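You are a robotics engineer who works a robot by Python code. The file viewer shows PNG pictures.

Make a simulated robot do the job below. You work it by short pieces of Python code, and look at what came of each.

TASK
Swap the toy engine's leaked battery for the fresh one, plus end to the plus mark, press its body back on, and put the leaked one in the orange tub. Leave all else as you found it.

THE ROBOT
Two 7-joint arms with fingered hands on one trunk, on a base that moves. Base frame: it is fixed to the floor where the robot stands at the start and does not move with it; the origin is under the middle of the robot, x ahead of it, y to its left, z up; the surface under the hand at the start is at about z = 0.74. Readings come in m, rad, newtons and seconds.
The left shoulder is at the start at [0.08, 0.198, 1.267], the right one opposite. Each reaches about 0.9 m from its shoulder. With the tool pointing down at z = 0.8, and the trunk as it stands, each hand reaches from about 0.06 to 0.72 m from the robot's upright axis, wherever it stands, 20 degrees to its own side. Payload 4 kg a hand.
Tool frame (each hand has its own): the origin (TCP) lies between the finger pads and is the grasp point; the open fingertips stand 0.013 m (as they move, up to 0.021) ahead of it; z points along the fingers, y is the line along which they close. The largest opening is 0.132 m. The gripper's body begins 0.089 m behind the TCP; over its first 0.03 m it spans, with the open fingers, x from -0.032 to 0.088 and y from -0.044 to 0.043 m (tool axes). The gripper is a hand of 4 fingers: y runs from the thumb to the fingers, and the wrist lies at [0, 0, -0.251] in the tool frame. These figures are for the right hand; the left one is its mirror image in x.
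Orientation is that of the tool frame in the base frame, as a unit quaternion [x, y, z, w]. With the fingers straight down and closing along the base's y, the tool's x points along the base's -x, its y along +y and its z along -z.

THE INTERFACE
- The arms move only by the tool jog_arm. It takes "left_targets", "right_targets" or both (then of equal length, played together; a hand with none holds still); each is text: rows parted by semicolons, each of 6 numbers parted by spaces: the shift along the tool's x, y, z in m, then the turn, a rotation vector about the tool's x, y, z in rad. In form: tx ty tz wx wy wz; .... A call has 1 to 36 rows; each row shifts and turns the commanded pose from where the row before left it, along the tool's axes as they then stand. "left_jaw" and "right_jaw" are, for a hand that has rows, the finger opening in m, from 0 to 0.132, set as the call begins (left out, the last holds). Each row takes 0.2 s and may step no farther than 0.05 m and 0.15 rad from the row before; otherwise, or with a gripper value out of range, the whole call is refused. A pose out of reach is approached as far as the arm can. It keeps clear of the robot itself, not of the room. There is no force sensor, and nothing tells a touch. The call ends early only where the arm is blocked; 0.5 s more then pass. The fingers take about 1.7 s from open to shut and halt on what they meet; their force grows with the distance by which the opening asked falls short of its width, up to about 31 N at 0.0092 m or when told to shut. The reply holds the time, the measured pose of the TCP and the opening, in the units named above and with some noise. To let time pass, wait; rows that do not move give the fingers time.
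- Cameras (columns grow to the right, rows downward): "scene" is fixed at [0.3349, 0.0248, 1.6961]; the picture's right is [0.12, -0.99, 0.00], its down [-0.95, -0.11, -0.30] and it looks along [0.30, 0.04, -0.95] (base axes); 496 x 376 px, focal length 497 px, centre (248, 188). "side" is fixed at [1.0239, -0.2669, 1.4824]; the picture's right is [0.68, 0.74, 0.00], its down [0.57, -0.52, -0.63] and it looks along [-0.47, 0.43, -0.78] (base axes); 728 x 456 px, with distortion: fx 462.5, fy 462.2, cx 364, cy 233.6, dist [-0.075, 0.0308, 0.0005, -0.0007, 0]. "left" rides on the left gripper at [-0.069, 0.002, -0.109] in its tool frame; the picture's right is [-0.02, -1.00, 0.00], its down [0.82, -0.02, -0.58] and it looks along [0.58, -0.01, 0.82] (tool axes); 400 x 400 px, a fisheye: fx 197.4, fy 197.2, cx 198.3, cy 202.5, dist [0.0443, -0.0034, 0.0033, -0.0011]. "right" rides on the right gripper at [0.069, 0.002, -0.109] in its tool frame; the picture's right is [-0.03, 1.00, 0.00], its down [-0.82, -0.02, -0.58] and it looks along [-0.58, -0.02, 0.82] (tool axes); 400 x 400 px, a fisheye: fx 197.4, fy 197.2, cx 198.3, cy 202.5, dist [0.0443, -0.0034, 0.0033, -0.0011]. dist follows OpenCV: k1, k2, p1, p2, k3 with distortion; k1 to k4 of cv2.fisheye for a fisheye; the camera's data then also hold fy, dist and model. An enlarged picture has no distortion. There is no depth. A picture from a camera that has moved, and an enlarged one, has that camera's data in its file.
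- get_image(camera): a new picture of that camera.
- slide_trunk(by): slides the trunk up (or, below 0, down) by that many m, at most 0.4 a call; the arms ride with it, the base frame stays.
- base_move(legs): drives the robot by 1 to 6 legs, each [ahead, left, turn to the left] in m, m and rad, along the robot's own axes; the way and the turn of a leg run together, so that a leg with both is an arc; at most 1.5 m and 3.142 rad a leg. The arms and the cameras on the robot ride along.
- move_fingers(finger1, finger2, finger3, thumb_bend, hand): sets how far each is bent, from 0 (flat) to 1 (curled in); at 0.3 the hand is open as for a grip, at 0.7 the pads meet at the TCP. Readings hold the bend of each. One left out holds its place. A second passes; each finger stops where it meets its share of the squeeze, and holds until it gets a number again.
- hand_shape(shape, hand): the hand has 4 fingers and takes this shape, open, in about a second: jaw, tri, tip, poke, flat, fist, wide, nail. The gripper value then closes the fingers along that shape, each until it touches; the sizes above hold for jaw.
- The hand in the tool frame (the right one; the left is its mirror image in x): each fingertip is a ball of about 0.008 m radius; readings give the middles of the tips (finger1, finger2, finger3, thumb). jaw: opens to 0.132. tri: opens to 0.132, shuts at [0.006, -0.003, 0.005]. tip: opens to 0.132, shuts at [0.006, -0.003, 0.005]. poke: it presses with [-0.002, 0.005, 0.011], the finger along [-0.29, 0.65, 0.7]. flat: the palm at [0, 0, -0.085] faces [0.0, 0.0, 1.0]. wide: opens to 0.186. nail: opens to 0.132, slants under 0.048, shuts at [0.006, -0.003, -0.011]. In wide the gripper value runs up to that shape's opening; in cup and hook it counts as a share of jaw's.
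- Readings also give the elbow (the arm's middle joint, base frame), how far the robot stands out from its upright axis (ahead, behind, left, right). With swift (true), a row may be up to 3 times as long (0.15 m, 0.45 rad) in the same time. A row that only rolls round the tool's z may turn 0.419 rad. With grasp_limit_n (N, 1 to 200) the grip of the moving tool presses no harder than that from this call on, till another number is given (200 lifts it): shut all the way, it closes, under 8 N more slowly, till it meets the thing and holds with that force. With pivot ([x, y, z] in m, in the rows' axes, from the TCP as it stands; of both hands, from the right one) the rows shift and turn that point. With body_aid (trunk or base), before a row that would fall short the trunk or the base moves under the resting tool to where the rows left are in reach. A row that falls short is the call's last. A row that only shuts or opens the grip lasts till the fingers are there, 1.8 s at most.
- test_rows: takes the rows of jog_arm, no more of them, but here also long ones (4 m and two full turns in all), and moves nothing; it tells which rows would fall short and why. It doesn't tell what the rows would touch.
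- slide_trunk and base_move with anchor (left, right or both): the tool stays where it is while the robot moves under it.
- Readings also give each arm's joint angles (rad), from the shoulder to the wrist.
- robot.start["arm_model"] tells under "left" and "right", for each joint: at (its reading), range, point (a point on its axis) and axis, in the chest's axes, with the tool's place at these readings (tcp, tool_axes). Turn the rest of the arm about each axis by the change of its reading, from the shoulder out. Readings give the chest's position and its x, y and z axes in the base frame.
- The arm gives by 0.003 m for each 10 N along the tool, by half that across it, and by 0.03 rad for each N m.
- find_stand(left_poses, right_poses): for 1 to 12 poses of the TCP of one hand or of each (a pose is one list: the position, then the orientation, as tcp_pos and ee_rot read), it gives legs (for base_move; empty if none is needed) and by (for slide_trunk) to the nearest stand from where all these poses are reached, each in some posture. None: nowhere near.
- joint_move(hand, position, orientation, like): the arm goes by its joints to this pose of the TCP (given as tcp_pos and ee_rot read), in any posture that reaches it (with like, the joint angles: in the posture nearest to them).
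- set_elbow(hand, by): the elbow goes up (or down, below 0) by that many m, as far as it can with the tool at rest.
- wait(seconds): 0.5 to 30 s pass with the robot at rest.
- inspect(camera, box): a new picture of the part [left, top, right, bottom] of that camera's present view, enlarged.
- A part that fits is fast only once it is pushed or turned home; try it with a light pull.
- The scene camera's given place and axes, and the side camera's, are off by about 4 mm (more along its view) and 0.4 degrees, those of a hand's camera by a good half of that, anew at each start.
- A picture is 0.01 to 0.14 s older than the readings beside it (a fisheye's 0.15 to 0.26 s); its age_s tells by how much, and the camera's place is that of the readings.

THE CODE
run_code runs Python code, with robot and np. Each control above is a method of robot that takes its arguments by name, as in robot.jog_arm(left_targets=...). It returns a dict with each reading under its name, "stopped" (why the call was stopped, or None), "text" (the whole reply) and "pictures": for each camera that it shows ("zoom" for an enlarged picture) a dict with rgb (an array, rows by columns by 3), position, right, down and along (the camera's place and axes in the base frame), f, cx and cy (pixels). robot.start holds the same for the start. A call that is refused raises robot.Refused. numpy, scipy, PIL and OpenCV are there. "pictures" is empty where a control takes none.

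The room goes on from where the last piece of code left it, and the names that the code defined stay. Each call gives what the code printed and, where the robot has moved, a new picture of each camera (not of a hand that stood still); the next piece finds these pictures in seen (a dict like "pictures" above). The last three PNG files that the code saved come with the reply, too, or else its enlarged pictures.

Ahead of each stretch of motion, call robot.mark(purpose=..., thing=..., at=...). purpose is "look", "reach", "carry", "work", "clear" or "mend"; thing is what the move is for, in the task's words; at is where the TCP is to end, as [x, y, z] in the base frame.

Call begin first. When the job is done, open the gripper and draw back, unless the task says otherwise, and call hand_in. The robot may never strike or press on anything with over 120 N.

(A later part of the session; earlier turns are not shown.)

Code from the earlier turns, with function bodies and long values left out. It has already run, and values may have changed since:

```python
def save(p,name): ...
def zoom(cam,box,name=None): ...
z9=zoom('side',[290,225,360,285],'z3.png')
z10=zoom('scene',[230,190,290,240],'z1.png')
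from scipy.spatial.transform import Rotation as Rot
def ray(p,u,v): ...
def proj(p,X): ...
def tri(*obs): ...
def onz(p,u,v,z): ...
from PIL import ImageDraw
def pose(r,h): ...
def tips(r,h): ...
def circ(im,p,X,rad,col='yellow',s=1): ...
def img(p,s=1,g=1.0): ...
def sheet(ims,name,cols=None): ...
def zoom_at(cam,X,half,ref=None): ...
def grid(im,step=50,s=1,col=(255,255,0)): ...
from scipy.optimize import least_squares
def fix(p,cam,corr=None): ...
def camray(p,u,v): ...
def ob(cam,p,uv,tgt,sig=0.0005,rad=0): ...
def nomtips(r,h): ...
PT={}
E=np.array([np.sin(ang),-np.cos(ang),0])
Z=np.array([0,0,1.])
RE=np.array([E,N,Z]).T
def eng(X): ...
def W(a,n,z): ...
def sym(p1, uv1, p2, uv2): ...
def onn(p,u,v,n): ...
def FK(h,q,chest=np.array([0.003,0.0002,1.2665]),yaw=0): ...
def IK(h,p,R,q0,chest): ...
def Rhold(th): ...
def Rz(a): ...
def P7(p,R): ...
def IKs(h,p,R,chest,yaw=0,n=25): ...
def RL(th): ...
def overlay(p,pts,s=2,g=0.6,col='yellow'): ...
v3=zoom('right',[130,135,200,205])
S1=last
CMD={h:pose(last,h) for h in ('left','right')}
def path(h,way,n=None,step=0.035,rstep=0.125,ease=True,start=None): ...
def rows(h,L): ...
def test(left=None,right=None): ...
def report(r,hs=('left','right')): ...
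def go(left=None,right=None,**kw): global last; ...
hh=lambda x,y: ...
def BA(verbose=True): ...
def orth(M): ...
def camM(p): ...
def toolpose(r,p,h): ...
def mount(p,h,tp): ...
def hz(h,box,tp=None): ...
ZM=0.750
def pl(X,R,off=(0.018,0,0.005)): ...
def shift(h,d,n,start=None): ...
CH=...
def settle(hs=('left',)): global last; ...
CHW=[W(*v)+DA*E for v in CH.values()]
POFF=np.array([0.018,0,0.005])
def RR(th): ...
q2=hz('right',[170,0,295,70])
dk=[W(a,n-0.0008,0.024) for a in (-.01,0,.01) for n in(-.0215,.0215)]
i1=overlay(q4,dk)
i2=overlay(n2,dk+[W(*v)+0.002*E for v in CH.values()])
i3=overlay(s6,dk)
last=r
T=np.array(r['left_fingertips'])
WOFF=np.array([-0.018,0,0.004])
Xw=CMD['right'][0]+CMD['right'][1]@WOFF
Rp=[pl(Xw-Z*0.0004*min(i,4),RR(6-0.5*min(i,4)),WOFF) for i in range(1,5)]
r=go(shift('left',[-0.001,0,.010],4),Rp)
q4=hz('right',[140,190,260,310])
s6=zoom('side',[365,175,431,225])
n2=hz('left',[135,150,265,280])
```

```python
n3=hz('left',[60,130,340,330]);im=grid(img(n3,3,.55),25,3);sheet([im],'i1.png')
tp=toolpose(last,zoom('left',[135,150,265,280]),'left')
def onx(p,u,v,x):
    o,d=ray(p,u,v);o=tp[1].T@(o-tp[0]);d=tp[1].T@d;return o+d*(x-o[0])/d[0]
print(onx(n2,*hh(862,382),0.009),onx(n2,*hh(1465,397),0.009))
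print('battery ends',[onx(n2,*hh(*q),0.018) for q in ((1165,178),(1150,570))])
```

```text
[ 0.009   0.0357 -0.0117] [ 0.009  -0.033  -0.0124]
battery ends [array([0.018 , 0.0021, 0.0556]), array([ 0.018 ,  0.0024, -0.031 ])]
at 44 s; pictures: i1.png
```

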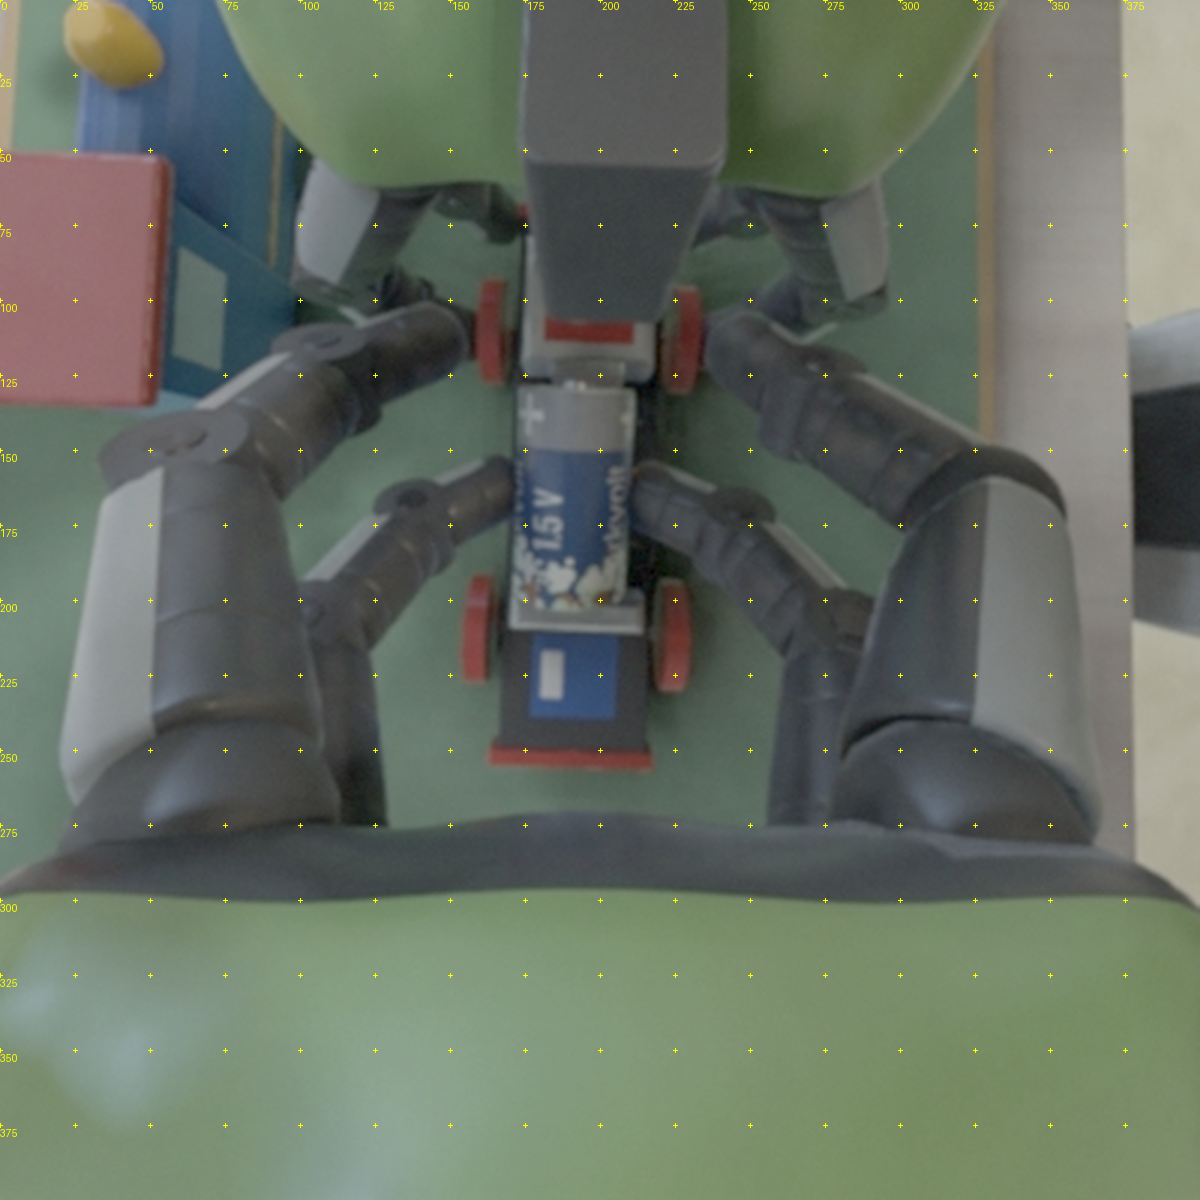

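```python
print(onx(n3,315/3,610/3,0.009),onx(n3,860/3,615/3,0.009),onx(n3,185/3,437/3,-0.027),onx(n3,325/3,338/3,-0.027))
TUB=np.array([eng(PT[k]) for k in('tub++','tub+-','tub--','tub-+')]);print(TUB)
tc=TUB[:,:2].mean(0);th_=np.array([0.0545,0.0415])
def tubdist(Pe):
    q=np.abs(Pe[:,:2]-tc)-(th_-0.0015)
    sd=np.where((q>0).any(1),np.linalg.norm(np.maximum(q,0),axis=1),q.max(1))
    return np.hypot(np.maximum(np.abs(sd)-0.0015,0),np.maximum(Pe[:,2]-0.031,0))
def fing(x,pts):
    out=[]
    for s in(1,-1):
        P=np.array([[x,s*y,z] for y,z in pts])
        for a,b in zip(P,P[1:]): out+=list(np.linspace(a,b,6))
    return out
FP=np.array(fing(.018,[(.024,.005),(.039,-.012),(.052,-.036),(.03,-.08)])+fing(-.018,[(.033,.005),(.046,-.013),(.056,-.038),(.03,-.08)]))
best=[]
for yaw in range(-90,95,10):
    b=(-1,)
    for tl in (22,28,34):
        R=Rz(yaw)@RL(tl)
        for da in np.arange(-.012,.013,.002):
            for dn in np.arange(-.012,.013,.002):
                X=W(tc[0]+da,tc[1]+dn,0.014);P=eng(X+(FP-POFF)@R.T)
                ax=Rz(yaw)@E;B=eng(X+np.outer([-.016,.016],ax))
                d=min((tubdist(P)-.009).min(),(tubdist(B)-.016).min())
                if d>b[0]: b=(d,tl,da,dn)
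    print(yaw,np.round(b,4))
```

```text
[ 0.009   0.0446 -0.042 ] [ 0.009  -0.0478 -0.0412] [-0.027   0.0521 -0.0447] [-0.027   0.0451 -0.0128]
[[-0.2417  0.1301  0.0315]
 [-0.1348  0.1301  0.0315]
 [-0.1362  0.0491  0.0294]
 [-0.2421  0.0501  0.0298]]
-90 [ 0.0008 28.      0.      0.004 ]
-80 [-0.    34.     0.002  0.006]
-70 [-0.0012 22.     -0.002  -0.008 ]
-60 [-0.0008 28.     -0.002  -0.006 ]
-50 [-0.    22.    -0.006 -0.006]
-40 [-0.0023 22.     -0.012  -0.006 ]
-30 [-0.0051 22.     -0.012  -0.004 ]
-20 [-0.0073 22.      0.002  -0.002 ]
-10 [-0.009 22.    -0.012 -0.012]
0 [-0.009 22.    -0.012 -0.012]
10 [-0.009 22.    -0.012 -0.012]
20 [-0.0073 22.      0.006   0.002 ]
30 [-0.0051 22.      0.      0.004 ]
40 [-0.0023 22.     -0.004   0.006 ]
50 [-0.    22.    -0.006  0.004]
60 [-0.0008 28.     -0.002   0.006 ]
70 [-0.0012 22.     -0.002   0.008 ]
80 [-0.    34.     0.002 -0.006]
90 [ 0.0008 28.      0.     -0.004 ]
at 44 s; pictures: none, as the robot has not moved
```

```python
RT=Rz(90)@RL(28)
hover=pl(W(tc[0],tc[1]-0.004,0.072),RT,POFF)
Xn=CMD['left'][0]+CMD['left'][1]@POFF
Lp=shift('left',[-0.002,0,.012],1)
Lp+=path('left',[pl(Xn+RE@np.array([-0.035,0,0.026]),RL(38),POFF),hover],start=Lp[-1])
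t=robot.test_rows(left_targets=rows('left',Lp));print(t['text'],len(Lp))
print([eng(p+R@POFF).round(3).tolist() for p,R in Lp])
print(IK('left',*hover,np.array(last['left_joint angles'])+[0,0,0,0,-1,0,1.4],np.array(last['chest position'])))
if 'every row is in reach' in t['text']:
    robot.mark(purpose="carry",thing="leaked battery: take it over the orange tub",at=hover[0].round(4).tolist())
    r=go(Lp,None)
```

```text
every row is in reach
left fingertips at the last pose, as now bent (base frame): [[0.665, 0.435, 0.84], [0.635, 0.418, 0.823], [0.638, 0.382, 0.826], [0.673, 0.369, 0.84]] 17
[[-0.0, -0.001, 0.067], [-0.025, -0.001, 0.078], [-0.042, -0.0, 0.081], [-0.059, 0.001, 0.081], [-0.076, 0.003, 0.081], [-0.093, 0.005, 0.081], [-0.111, 0.008, 0.081], [-0.128, 0.012, 0.081], [-0.144, 0.017, 0.08], [-0.158, 0.023, 0.08], [-0.169, 0.03, 0.079], [-0.178, 0.038, 0.079], [-0.185, 0.047, 0.078], [-0.189, 0.056, 0.076], [-0.19, 0.066, 0.075], [-0.19, 0.075, 0.074], [-0.189, 0.086, 0.072]]
(array([ 0.274 , -0.5181,  0.9554,  1.4923,  0.6049, -1.7411,  1.9684]), np.float64(2.5718833440531426e-05))
t 48.2 stopped None
left eng [-0.1884  0.1005  0.0857] err [0.2628 1.1302 0.8348] rot [-0.0029  0.0027  0.0031] gap 0.0505 bend [0.55, 0.63, 0.67, 0.55]
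  tips [[-0.0182, 0.0333, 0.005], [0.0177, 0.0207, 0.0054], [0.0187, -0.0159, 0.0016], [-0.0182, -0.0331, 0.0053]]
  tips eng [[-0.2218, 0.1189, 0.0899], [-0.2091, 0.0873, 0.0727], [-0.1725, 0.0848, 0.0755], [-0.1554, 0.1192, 0.0894]] q [0.267, -0.595, 1.096, 1.398, 0.579, -1.698, 1.957]
right eng [ 0.0662 -0.0011  0.0236] err [-0.8441 -0.7561  1.2023] rot [-0.0021  0.0083  0.0002] gap 0.0482 bend [0.58, 0.54, 0.53, 0.56]
  tips [[0.018, 0.0283, 0.005], [-0.0177, 0.0352, 0.0033], [-0.0184, -0.037, 0.0041], [0.0183, -0.0281, 0.0036]]
  tips eng [[0.0838, -0.0295, 0.0173], [0.0483, -0.0364, 0.0218], [0.0475, 0.0358, 0.0209], [0.0842, 0.0269, 0.0185]] q [-0.531, -0.187, 0.93, 1.028, 2.459, 2.162, -0.337]
at 48 s; pictures: scene, left, side
```

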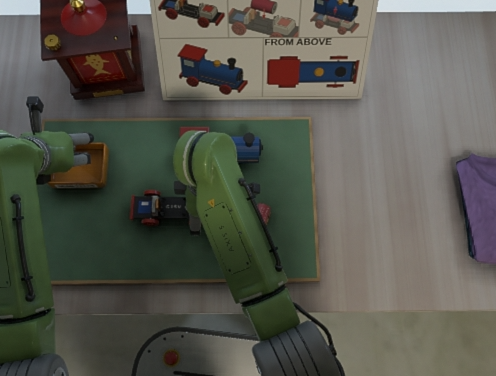

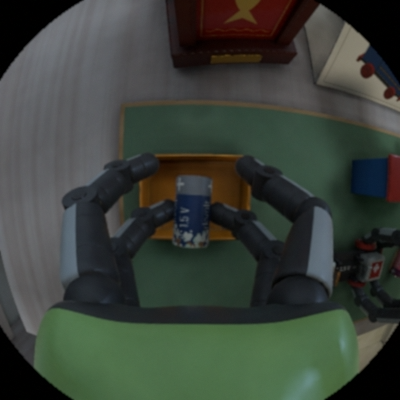

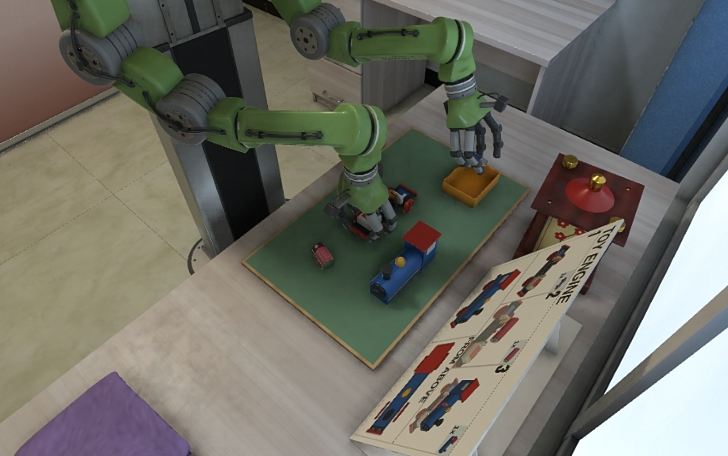

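```python
settle(())
j1=fix(zoom('scene',[122,180,200,238]),'scene');j2=fix(zoom('side',[370,178,430,216]),'side');j3=hz('right',[160,215,240,295])
sheet([grid(overlay(j1,CHW),50,2),grid(overlay(j3,CHW),50,2)],'j1.png');sheet([overlay(j2,CHW)],'j2.png')
V3=fix(mount(v3,'right',toolpose(S1,v3,'right')),'right');Z10=fix(z10,'scene');Z9=fix(z9,'side')
silh=[(V3,[hh(300,1080),hh(290,1250),hh(282,1385),hh(532,1080),hh(512,1240),hh(490,1400)]),(Z10,[(231,108),(205,180),(175,268),(328,140),(300,222),(273,298)]),(Z9,[(268,183),(310,250),(349,318),(353,139),(395,203),(435,266)])]
def bfit(x):
    c=np.array([x[0],x[1],x[2]]);u=np.array([np.cos(x[3]),np.sin(x[3]),0]);r=[]
    for p,L in silh:
        for uv in L:
            o,d=ray(p,*uv);n=np.cross(d,u);n/=np.linalg.norm(n);r.append(abs((o-c)@n)-x[4])
    for p,uv,s in ((V3,hh(421,1043),1),(Z10,(222,288),1),(Z9,(394,296),-1)):
        o,d=ray(p,*uv);w=c+s*x[5]*u-o;r+=list(w-d*(w@d))
    return np.array(r)
s=least_squares(bfit,[.575,.03,.763,np.radians(168),.013,.024],x_scale=.001);FB=s.x;print(FB,np.degrees(FB[3]),np.abs(s.fun).max(),eng(FB[:3]))
def cyl(im,p,c,u,s=1,R=.013,L=.024,col='yellow'):
    d=ImageDraw.Draw(im);v=np.cross(u,Z);v/=np.linalg.norm(v);w=np.cross(v,u);t=np.linspace(0,2*np.pi,40)
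    for k in(-1,1):
        q=proj(p,c+k*L*u+R*(np.outer(np.cos(t),v)+np.outer(np.sin(t),w)))*s;d.line([tuple(x) for x in q],fill=col)
    return im
u=np.array([np.cos(FB[3]),np.sin(FB[3]),0])
sheet([cyl(img(p,1,.6),p,FB[:3],u,1,FB[4],FB[5]) for p in (V3,Z10,Z9,q2)],'j3.png',2)
```

```text
t 48.7 stopped None
[0.5795 0.0296 0.7619 2.9212 0.013  0.0229] 167.3724686063075 0.0009245432533886815 [ 0.1699 -0.0187  0.0119]
at 49 s; pictures: scene, side, j1.png, j2.png, j3.png
```

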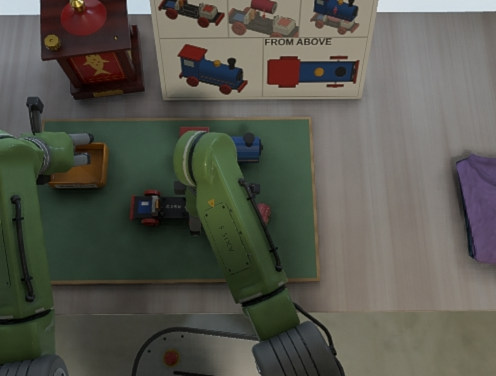

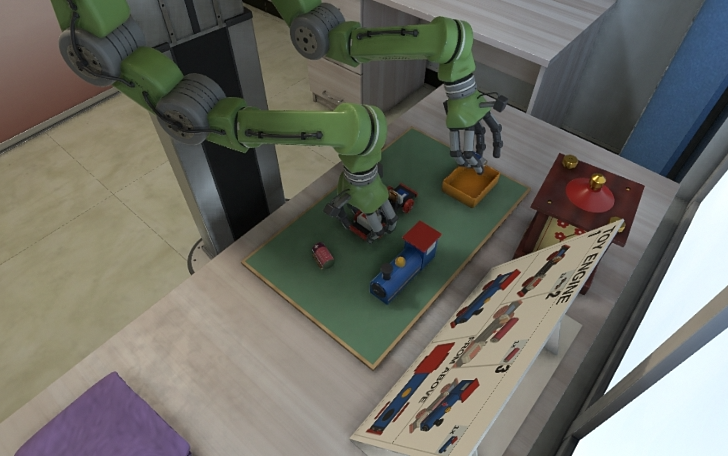

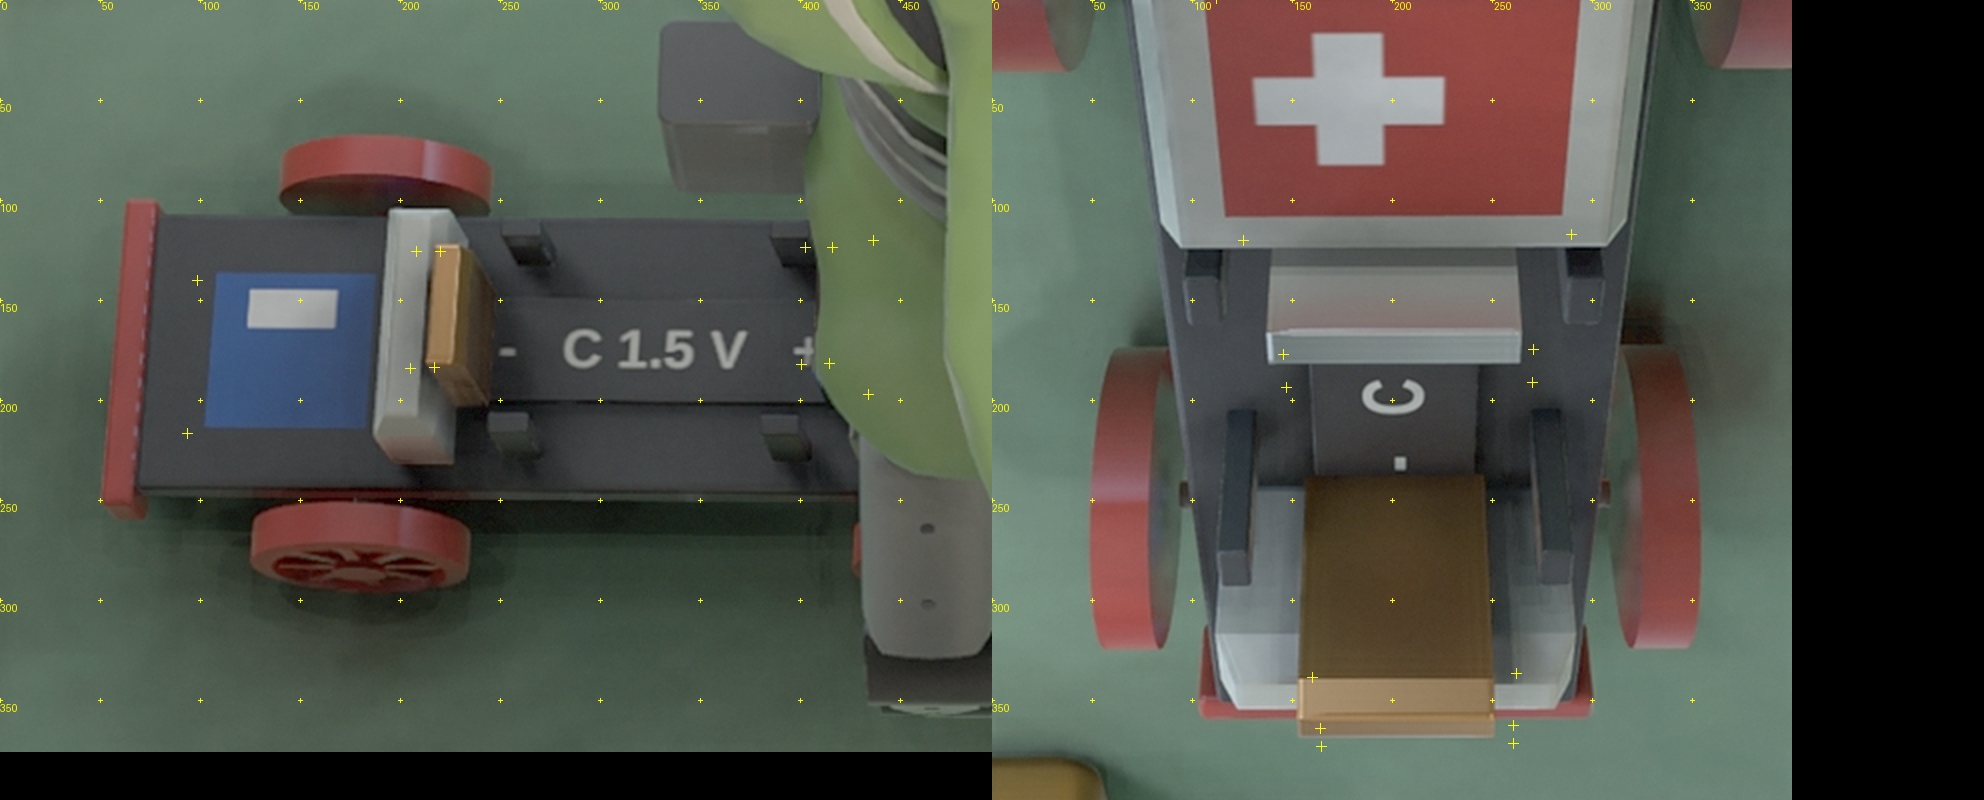

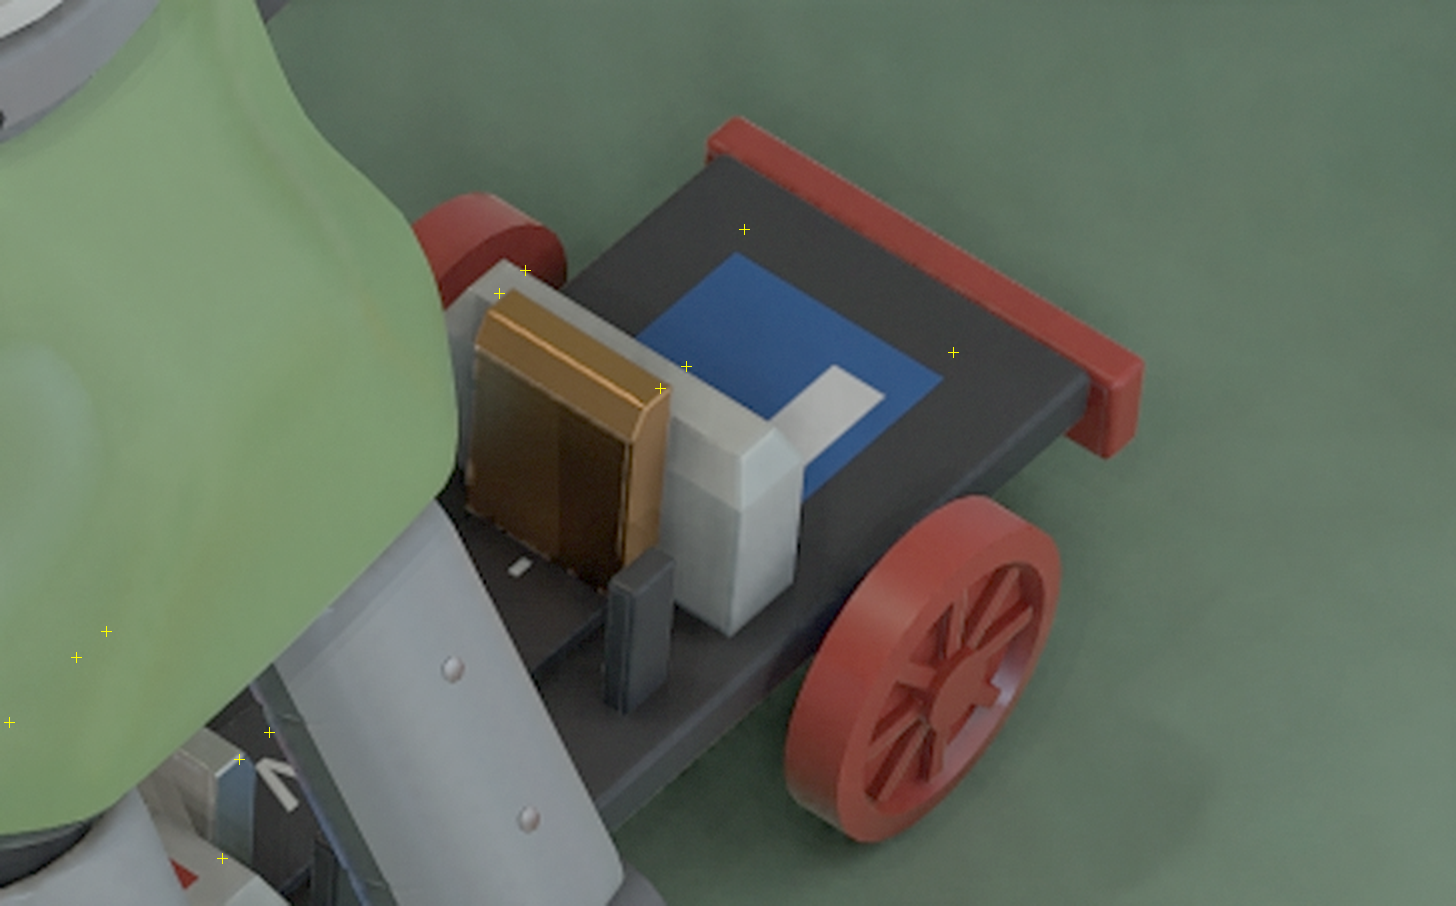

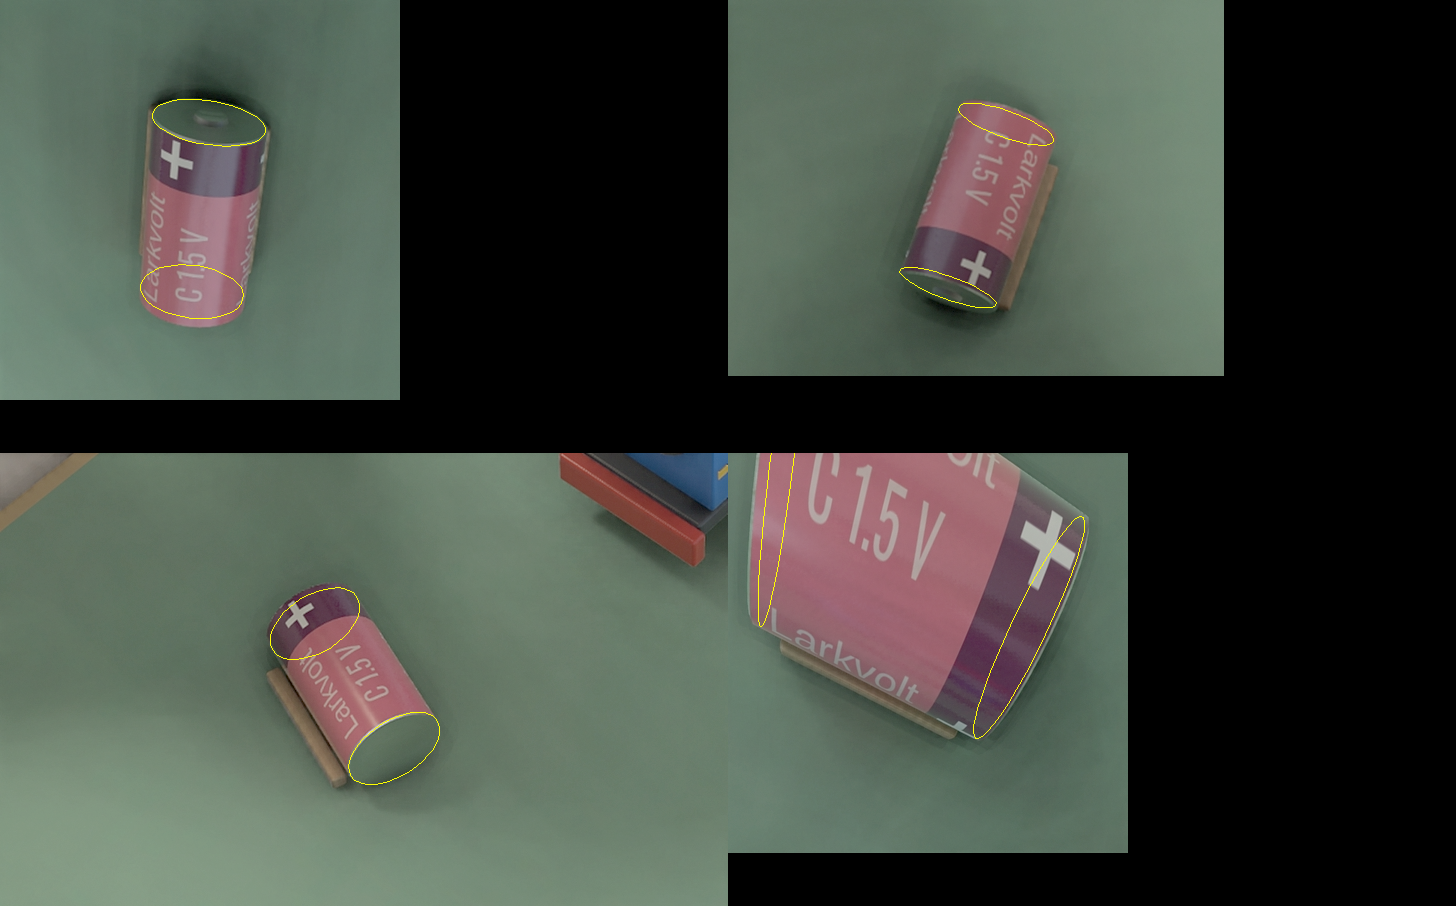

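```python
ROFF=np.array([0.018,0,0.0045])
dy=np.degrees(FB[3])-277.3
RP=Rz(dy)@RR(8)
u=np.array([np.cos(FB[3]),np.sin(FB[3]),0])
FBc=np.array([FB[0],FB[1],ZM+0.0125])-0.0002*u
preF=pl(FBc+Z*0.045,RP,ROFF)
p0,R0=CMD['right']
Rp=[CMD['right']]+path('right',[(p0+Z*.03+E*.004,R0),(p0+Z*.052+E*.03,Rz(-20)@RR(6)),preF],rstep=0.135)
t=robot.test_rows(right_targets=rows('right',Rp));print(t['text'],len(Rp))
print([eng(p).round(3).tolist() for p,R in Rp])
print(max(np.linalg.norm(Rot.from_matrix(a[1].T@b[1]).as_rotvec()) for a,b in zip(Rp,Rp[1:])))
if 'every row is in reach' in t['text']:
    robot.mark(purpose="reach",thing="fresh battery",at=pl(FBc+Z*0.002,RP,ROFF)[0].round(4).tolist())
    r=go(None,Rp,right_jaw=0.08);settle(('right',))
    q5=hz('right',[140,100,260,220]);s7=fix(zoom('side',[350,180,426,240]),'side');s8=fix(zoom('scene',[125,178,220,238]),'scene')
    sheet([cyl(img(q5,2,.6),q5,FBc,u,2,.013,.0238),overlay(s8,CHW)],'j1.png');sheet([overlay(s7,CHW)],'j2.png')
```

```text
every row is in reach
right fingertips at the last pose, as now bent (base frame): [[0.585, 0.058, 0.808], [0.621, 0.056, 0.814], [0.605, -0.015, 0.813], [0.571, 0.002, 0.808]] 19
[[0.067, -0.0, 0.022], [0.07, -0.0, 0.049], [0.075, -0.0, 0.06], [0.083, -0.0, 0.068], [0.092, -0.0, 0.073], [0.1, -0.0, 0.074], [0.107, -0.001, 0.074], [0.115, -0.001, 0.074], [0.122, -0.001, 0.074], [0.13, -0.001, 0.074], [0.137, -0.001, 0.074], [0.144, -0.001, 0.073], [0.151, -0.001, 0.072], [0.156, -0.001, 0.071], [0.161, -0.002, 0.07], [0.166, -0.002, 0.069], [0.169, -0.002, 0.068], [0.173, -0.002, 0.066], [0.176, -0.002, 0.064]]
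0.13314929632877118
t 53.9 stopped None
left eng [-0.1882  0.1001  0.0858] err [0.5095 0.6953 0.9348] rot [-0.0029  0.0037 -0.0008] gap 0.0505 bend [0.55, 0.63, 0.67, 0.55]
  tips [[-0.0182, 0.0333, 0.005], [0.0177, 0.0207, 0.0054], [0.0187, -0.0159, 0.0016], [-0.0182, -0.0331, 0.0053]]
  tips eng [[-0.2215, 0.1186, 0.09], [-0.209, 0.087, 0.0728], [-0.1723, 0.0843, 0.0756], [-0.1551, 0.1186, 0.0895]] q [0.267, -0.595, 1.096, 1.4, 0.579, -1.698, 1.953]
right eng [ 0.1751 -0.0036  0.0651] err [-0.7581 -1.2325  0.6387] rot [-0.0022  0.002  -0.0006] gap 0.081 bend [0.46, 0.46, 0.46, 0.46]
  tips [[0.0181, 0.0479, 0.005], [-0.0183, 0.048, 0.0054], [-0.0178, -0.0479, 0.0052], [0.0194, -0.0476, 0.0063]]
  tips eng [[0.1242, -0.0035, 0.0577], [0.1364, 0.0305, 0.0623], [0.2264, -0.0027, 0.0623], [0.2135, -0.0371, 0.0562]] q [-0.367, -0.3, 0.815, 1.47, 2.164, 2.384, 1.232]
t 54.4 stopped None
right eng [ 0.1753 -0.0037  0.0651] err [-0.5725 -1.3571  0.6387] rot [-0.0024  0.0018  0.0016] gap 0.081 bend [0.46, 0.46, 0.46, 0.46]
  tips [[0.0181, 0.0479, 0.005], [-0.0183, 0.048, 0.0054], [-0.0178, -0.0479, 0.0052], [0.0194, -0.0476, 0.0063]]
  tips eng [[0.1243, -0.0037, 0.0577], [0.1365, 0.0303, 0.0623], [0.2265, -0.0027, 0.0623], [0.2138, -0.0371, 0.0562]] q [-0.367, -0.3, 0.817, 1.47, 2.164, 2.384, 1.23]
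at 54 s; pictures: scene, right, side, j1.png, j2.png
```

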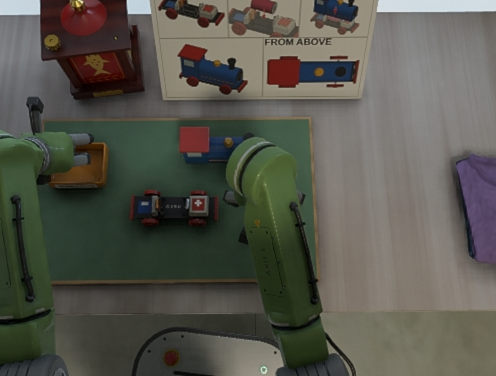

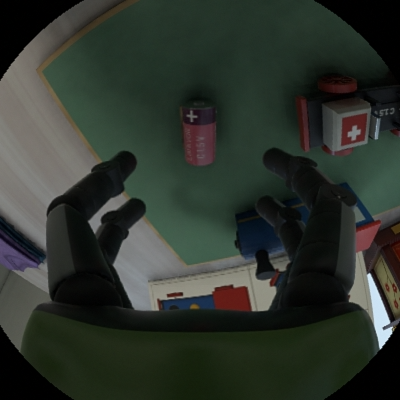

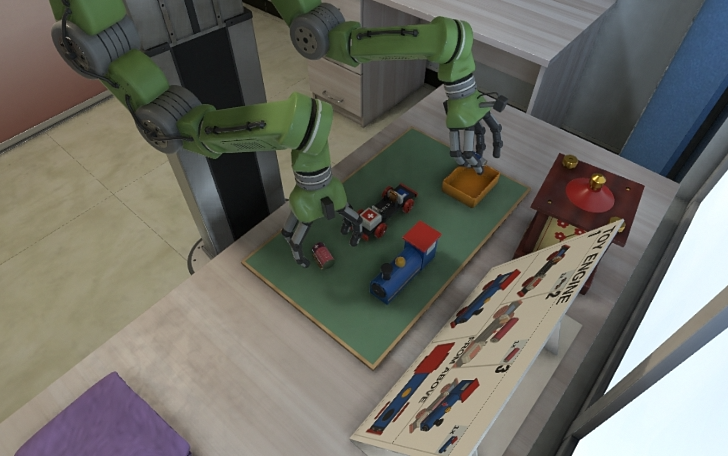

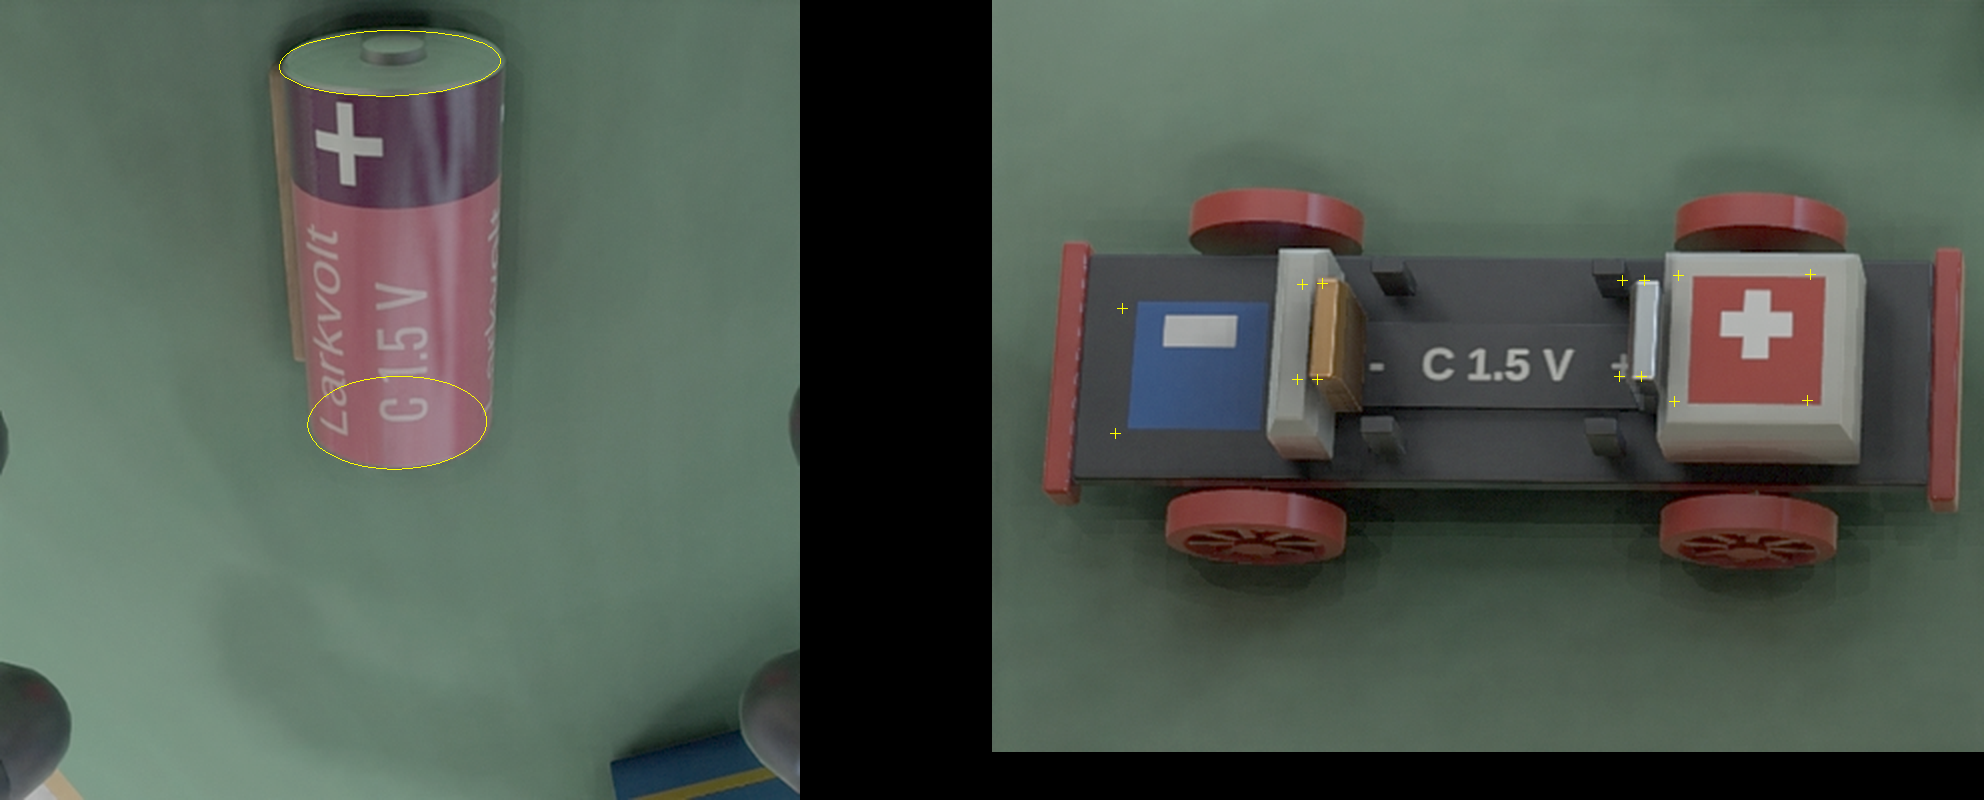

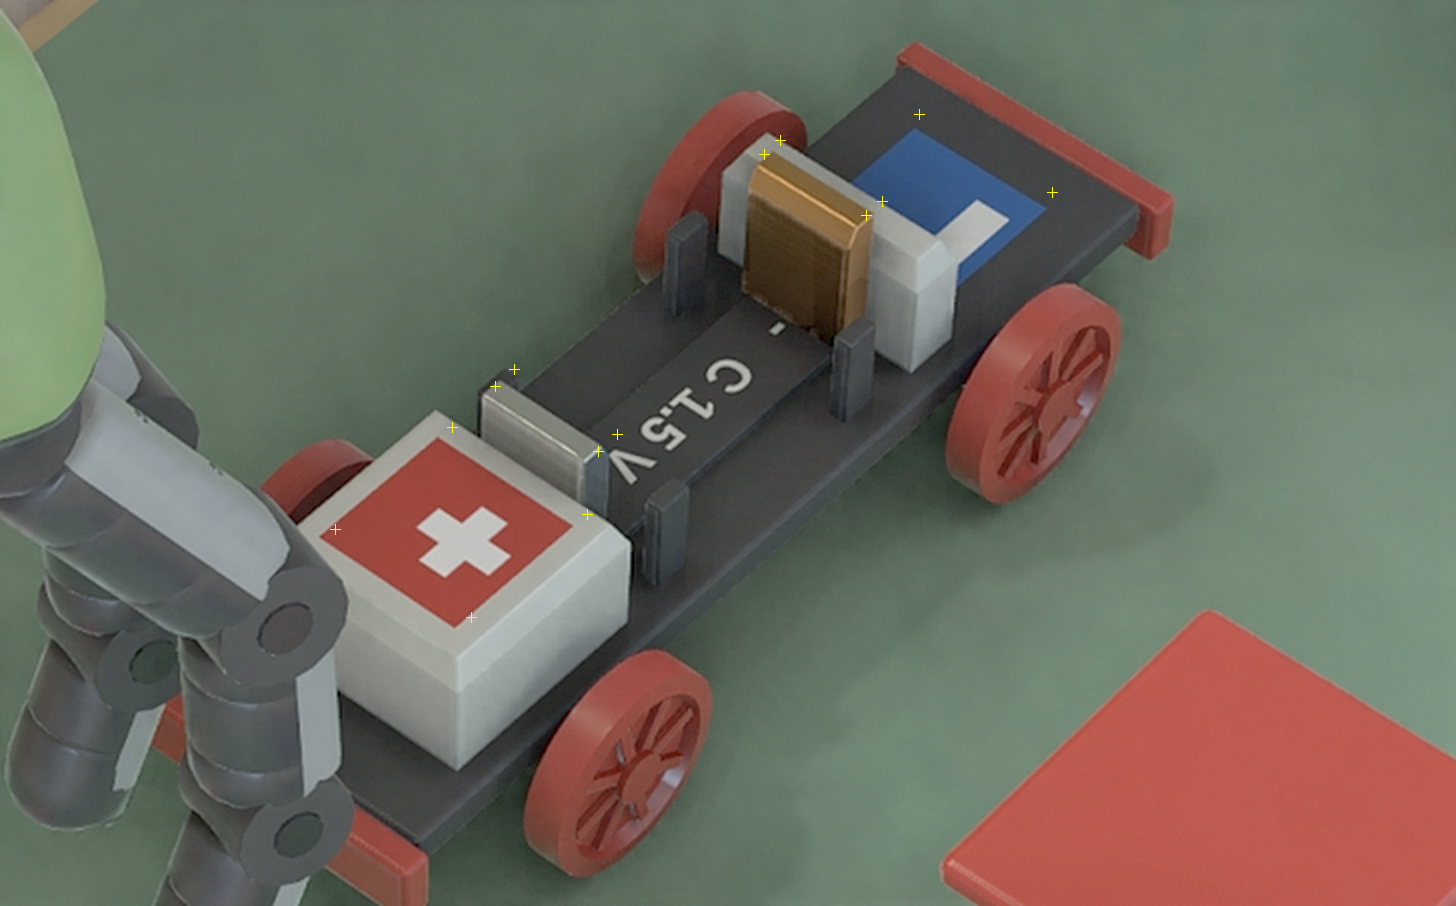

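```python
BIAS=RE@np.array([0.0007,0.0013,-0.0007])
pick=pl(FBc+Z*0.002+BIAS,RP,ROFF)
r=go(None,path('right',[pick],n=3),right_jaw=0.046)
T=tips(last,'right');c=(T[0]+T[3])/2;print('pinch centre vs battery (along, across, up)',(c-FBc)@u,(c-FBc)@np.cross(Z,u),(c-FBc)[2])
if abs((c-FBc)@u)<0.002 and -0.001<(c-FBc)[2]<0.0035:
    r=robot.move_fingers(finger1=0.8,thumb_bend=0.8,hand='right');last=r;report(r,['right'])
q6=hz('right',[140,110,260,230]);s9=fix(zoom('side',[285,228,355,278]),'side')
im=cyl(img(q6,2,.6),q6,FBc,u,2,.013,.0238);circ(im,q6,tips(last,'right'),.008,s=2)
sheet([im,img(s9,1,.6)],'j1.png')
```

```text
t 55.5 stopped None
left eng [-0.1881  0.1001  0.0858] err [0.6087 0.6826 0.9348] rot [-0.0029  0.0037 -0.0008] gap 0.0505 bend [0.55, 0.63, 0.67, 0.55]
  tips [[-0.0182, 0.0333, 0.005], [0.0177, 0.0207, 0.0054], [0.0187, -0.0159, 0.0016], [-0.0182, -0.0331, 0.0053]]
  tips eng [[-0.2214, 0.1185, 0.09], [-0.2089, 0.087, 0.0728], [-0.1722, 0.0843, 0.0756], [-0.155, 0.1186, 0.0895]] q [0.267, -0.597, 1.096, 1.4, 0.579, -1.698, 1.953]
right eng [ 0.1754 -0.0033  0.0214] err [-1.1224 -2.273   0.6387] rot [-0.0048  0.0004  0.0014] gap 0.0439 bend [0.58, 0.58, 0.58, 0.56]
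  tips [[0.0178, 0.028, 0.0036], [-0.0176, 0.0283, 0.0041], [-0.0179, -0.0278, 0.0028], [0.0185, -0.0286, 0.0044]]
  tips eng [[0.1433, -0.01, 0.0154], [0.1549, 0.0232, 0.0197], [0.2077, 0.0043, 0.0211], [0.1963, -0.0297, 0.0146]] q [-0.365, -0.257, 0.672, 1.468, 2.283, 2.208, 1.353]
pinch centre vs battery (along, across, up) 0.001306149458360766 0.0002674755136287889 0.002493705334743357
t 56.9 stopped None
right eng [ 0.1756 -0.0038  0.0211] err [-0.9749 -2.6952  0.3387] rot [-0.0048  0.0004  0.0014] gap 0.0198 bend [0.53, 0.56, 0.56, 0.7]
  tips [[0.0186, 0.0354, 0.0066], [-0.0181, 0.0305, 0.0044], [-0.018, -0.0314, 0.0049], [0.0168, 0.0032, -0.0074]]
  tips eng [[0.1363, -0.0083, 0.012], [0.1532, 0.024, 0.0191], [0.2114, 0.003, 0.0187], [0.1665, -0.0193, 0.0262]] q [-0.365, -0.26, 0.672, 1.47, 2.283, 2.206, 1.353]
at 57 s; pictures: scene, right, side, j1.png
```

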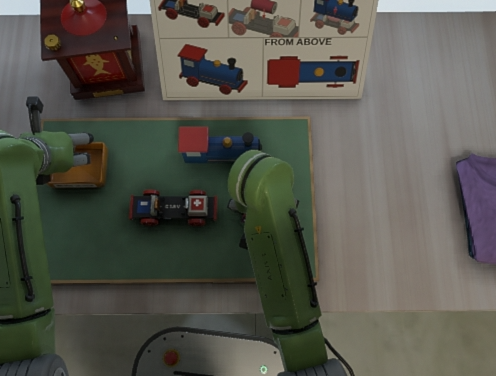

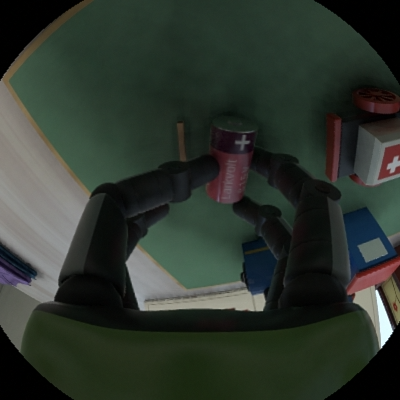

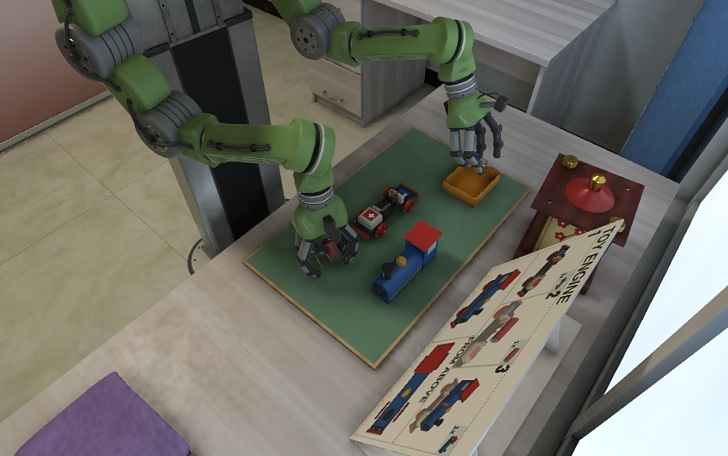

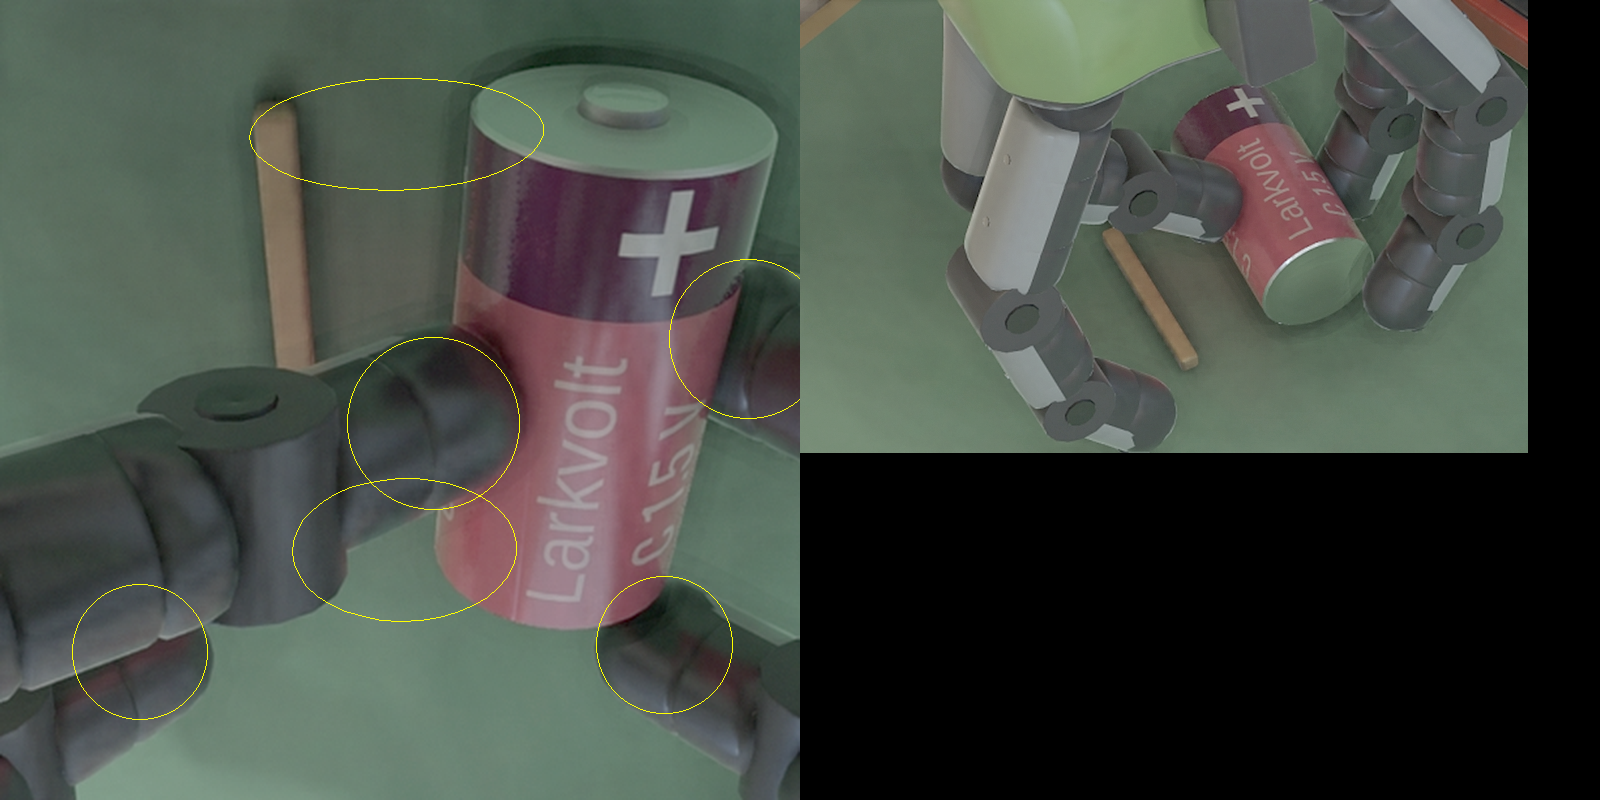

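```python
robot.mark(purpose="mend",thing="fresh battery: centre it in the pinch",at=CMD['right'][0].round(4).tolist())
r=robot.move_fingers(finger1=0.7,thumb_bend=0.655,hand='right');last=r;report(r,['right'])
settle(('right',))
q6=hz('right',[140,110,260,230]);s9=fix(zoom('side',[285,228,355,278]),'side')
im=cyl(img(q6,2,.6),q6,FBc,u,2,.013,.0238);circ(im,q6,tips(last,'right'),.008,s=2)
sheet([im,cyl(img(s9,1,.6),s9,FBc,u,1,.013,.0238)],'j1.png')
```

```text
t 58.1 stopped None
right eng [ 0.1746 -0.0027  0.0229] err [-1.9516 -1.6627  2.1387] rot [-0.0019  0.0038  0.0017] gap 0.0228 bend [0.65, 0.56, 0.56, 0.58]
  tips [[0.0181, 0.0162, 0.005], [-0.0181, 0.0305, 0.0044], [-0.018, -0.0314, 0.0049], [0.019, -0.0219, 0.0018]]
  tips eng [[0.1535, -0.0135, 0.0155], [0.1522, 0.025, 0.0211], [0.2104, 0.004, 0.0204], [0.1889, -0.0276, 0.0185]] q [-0.365, -0.258, 0.674, 1.47, 2.285, 2.21, 1.354]
t 58.6 stopped None
right eng [ 0.1757 -0.0034  0.0238] err [-0.8249 -2.3111  3.0387] rot [-0.0014  0.0057  0.0019] gap 0.0223 bend [0.67, 0.56, 0.56, 0.57]
  tips [[0.0175, 0.0137, 0.004], [-0.0181, 0.0305, 0.0044], [-0.018, -0.0314, 0.0049], [0.0186, -0.0234, 0.002]]
  tips eng [[0.1571, -0.0145, 0.0175], [0.1533, 0.0244, 0.0221], [0.2115, 0.0034, 0.0212], [0.1915, -0.0284, 0.0192]] q [-0.365, -0.258, 0.675, 1.47, 2.285, 2.211, 1.353]
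at 59 s; pictures: scene, side, j1.png
```

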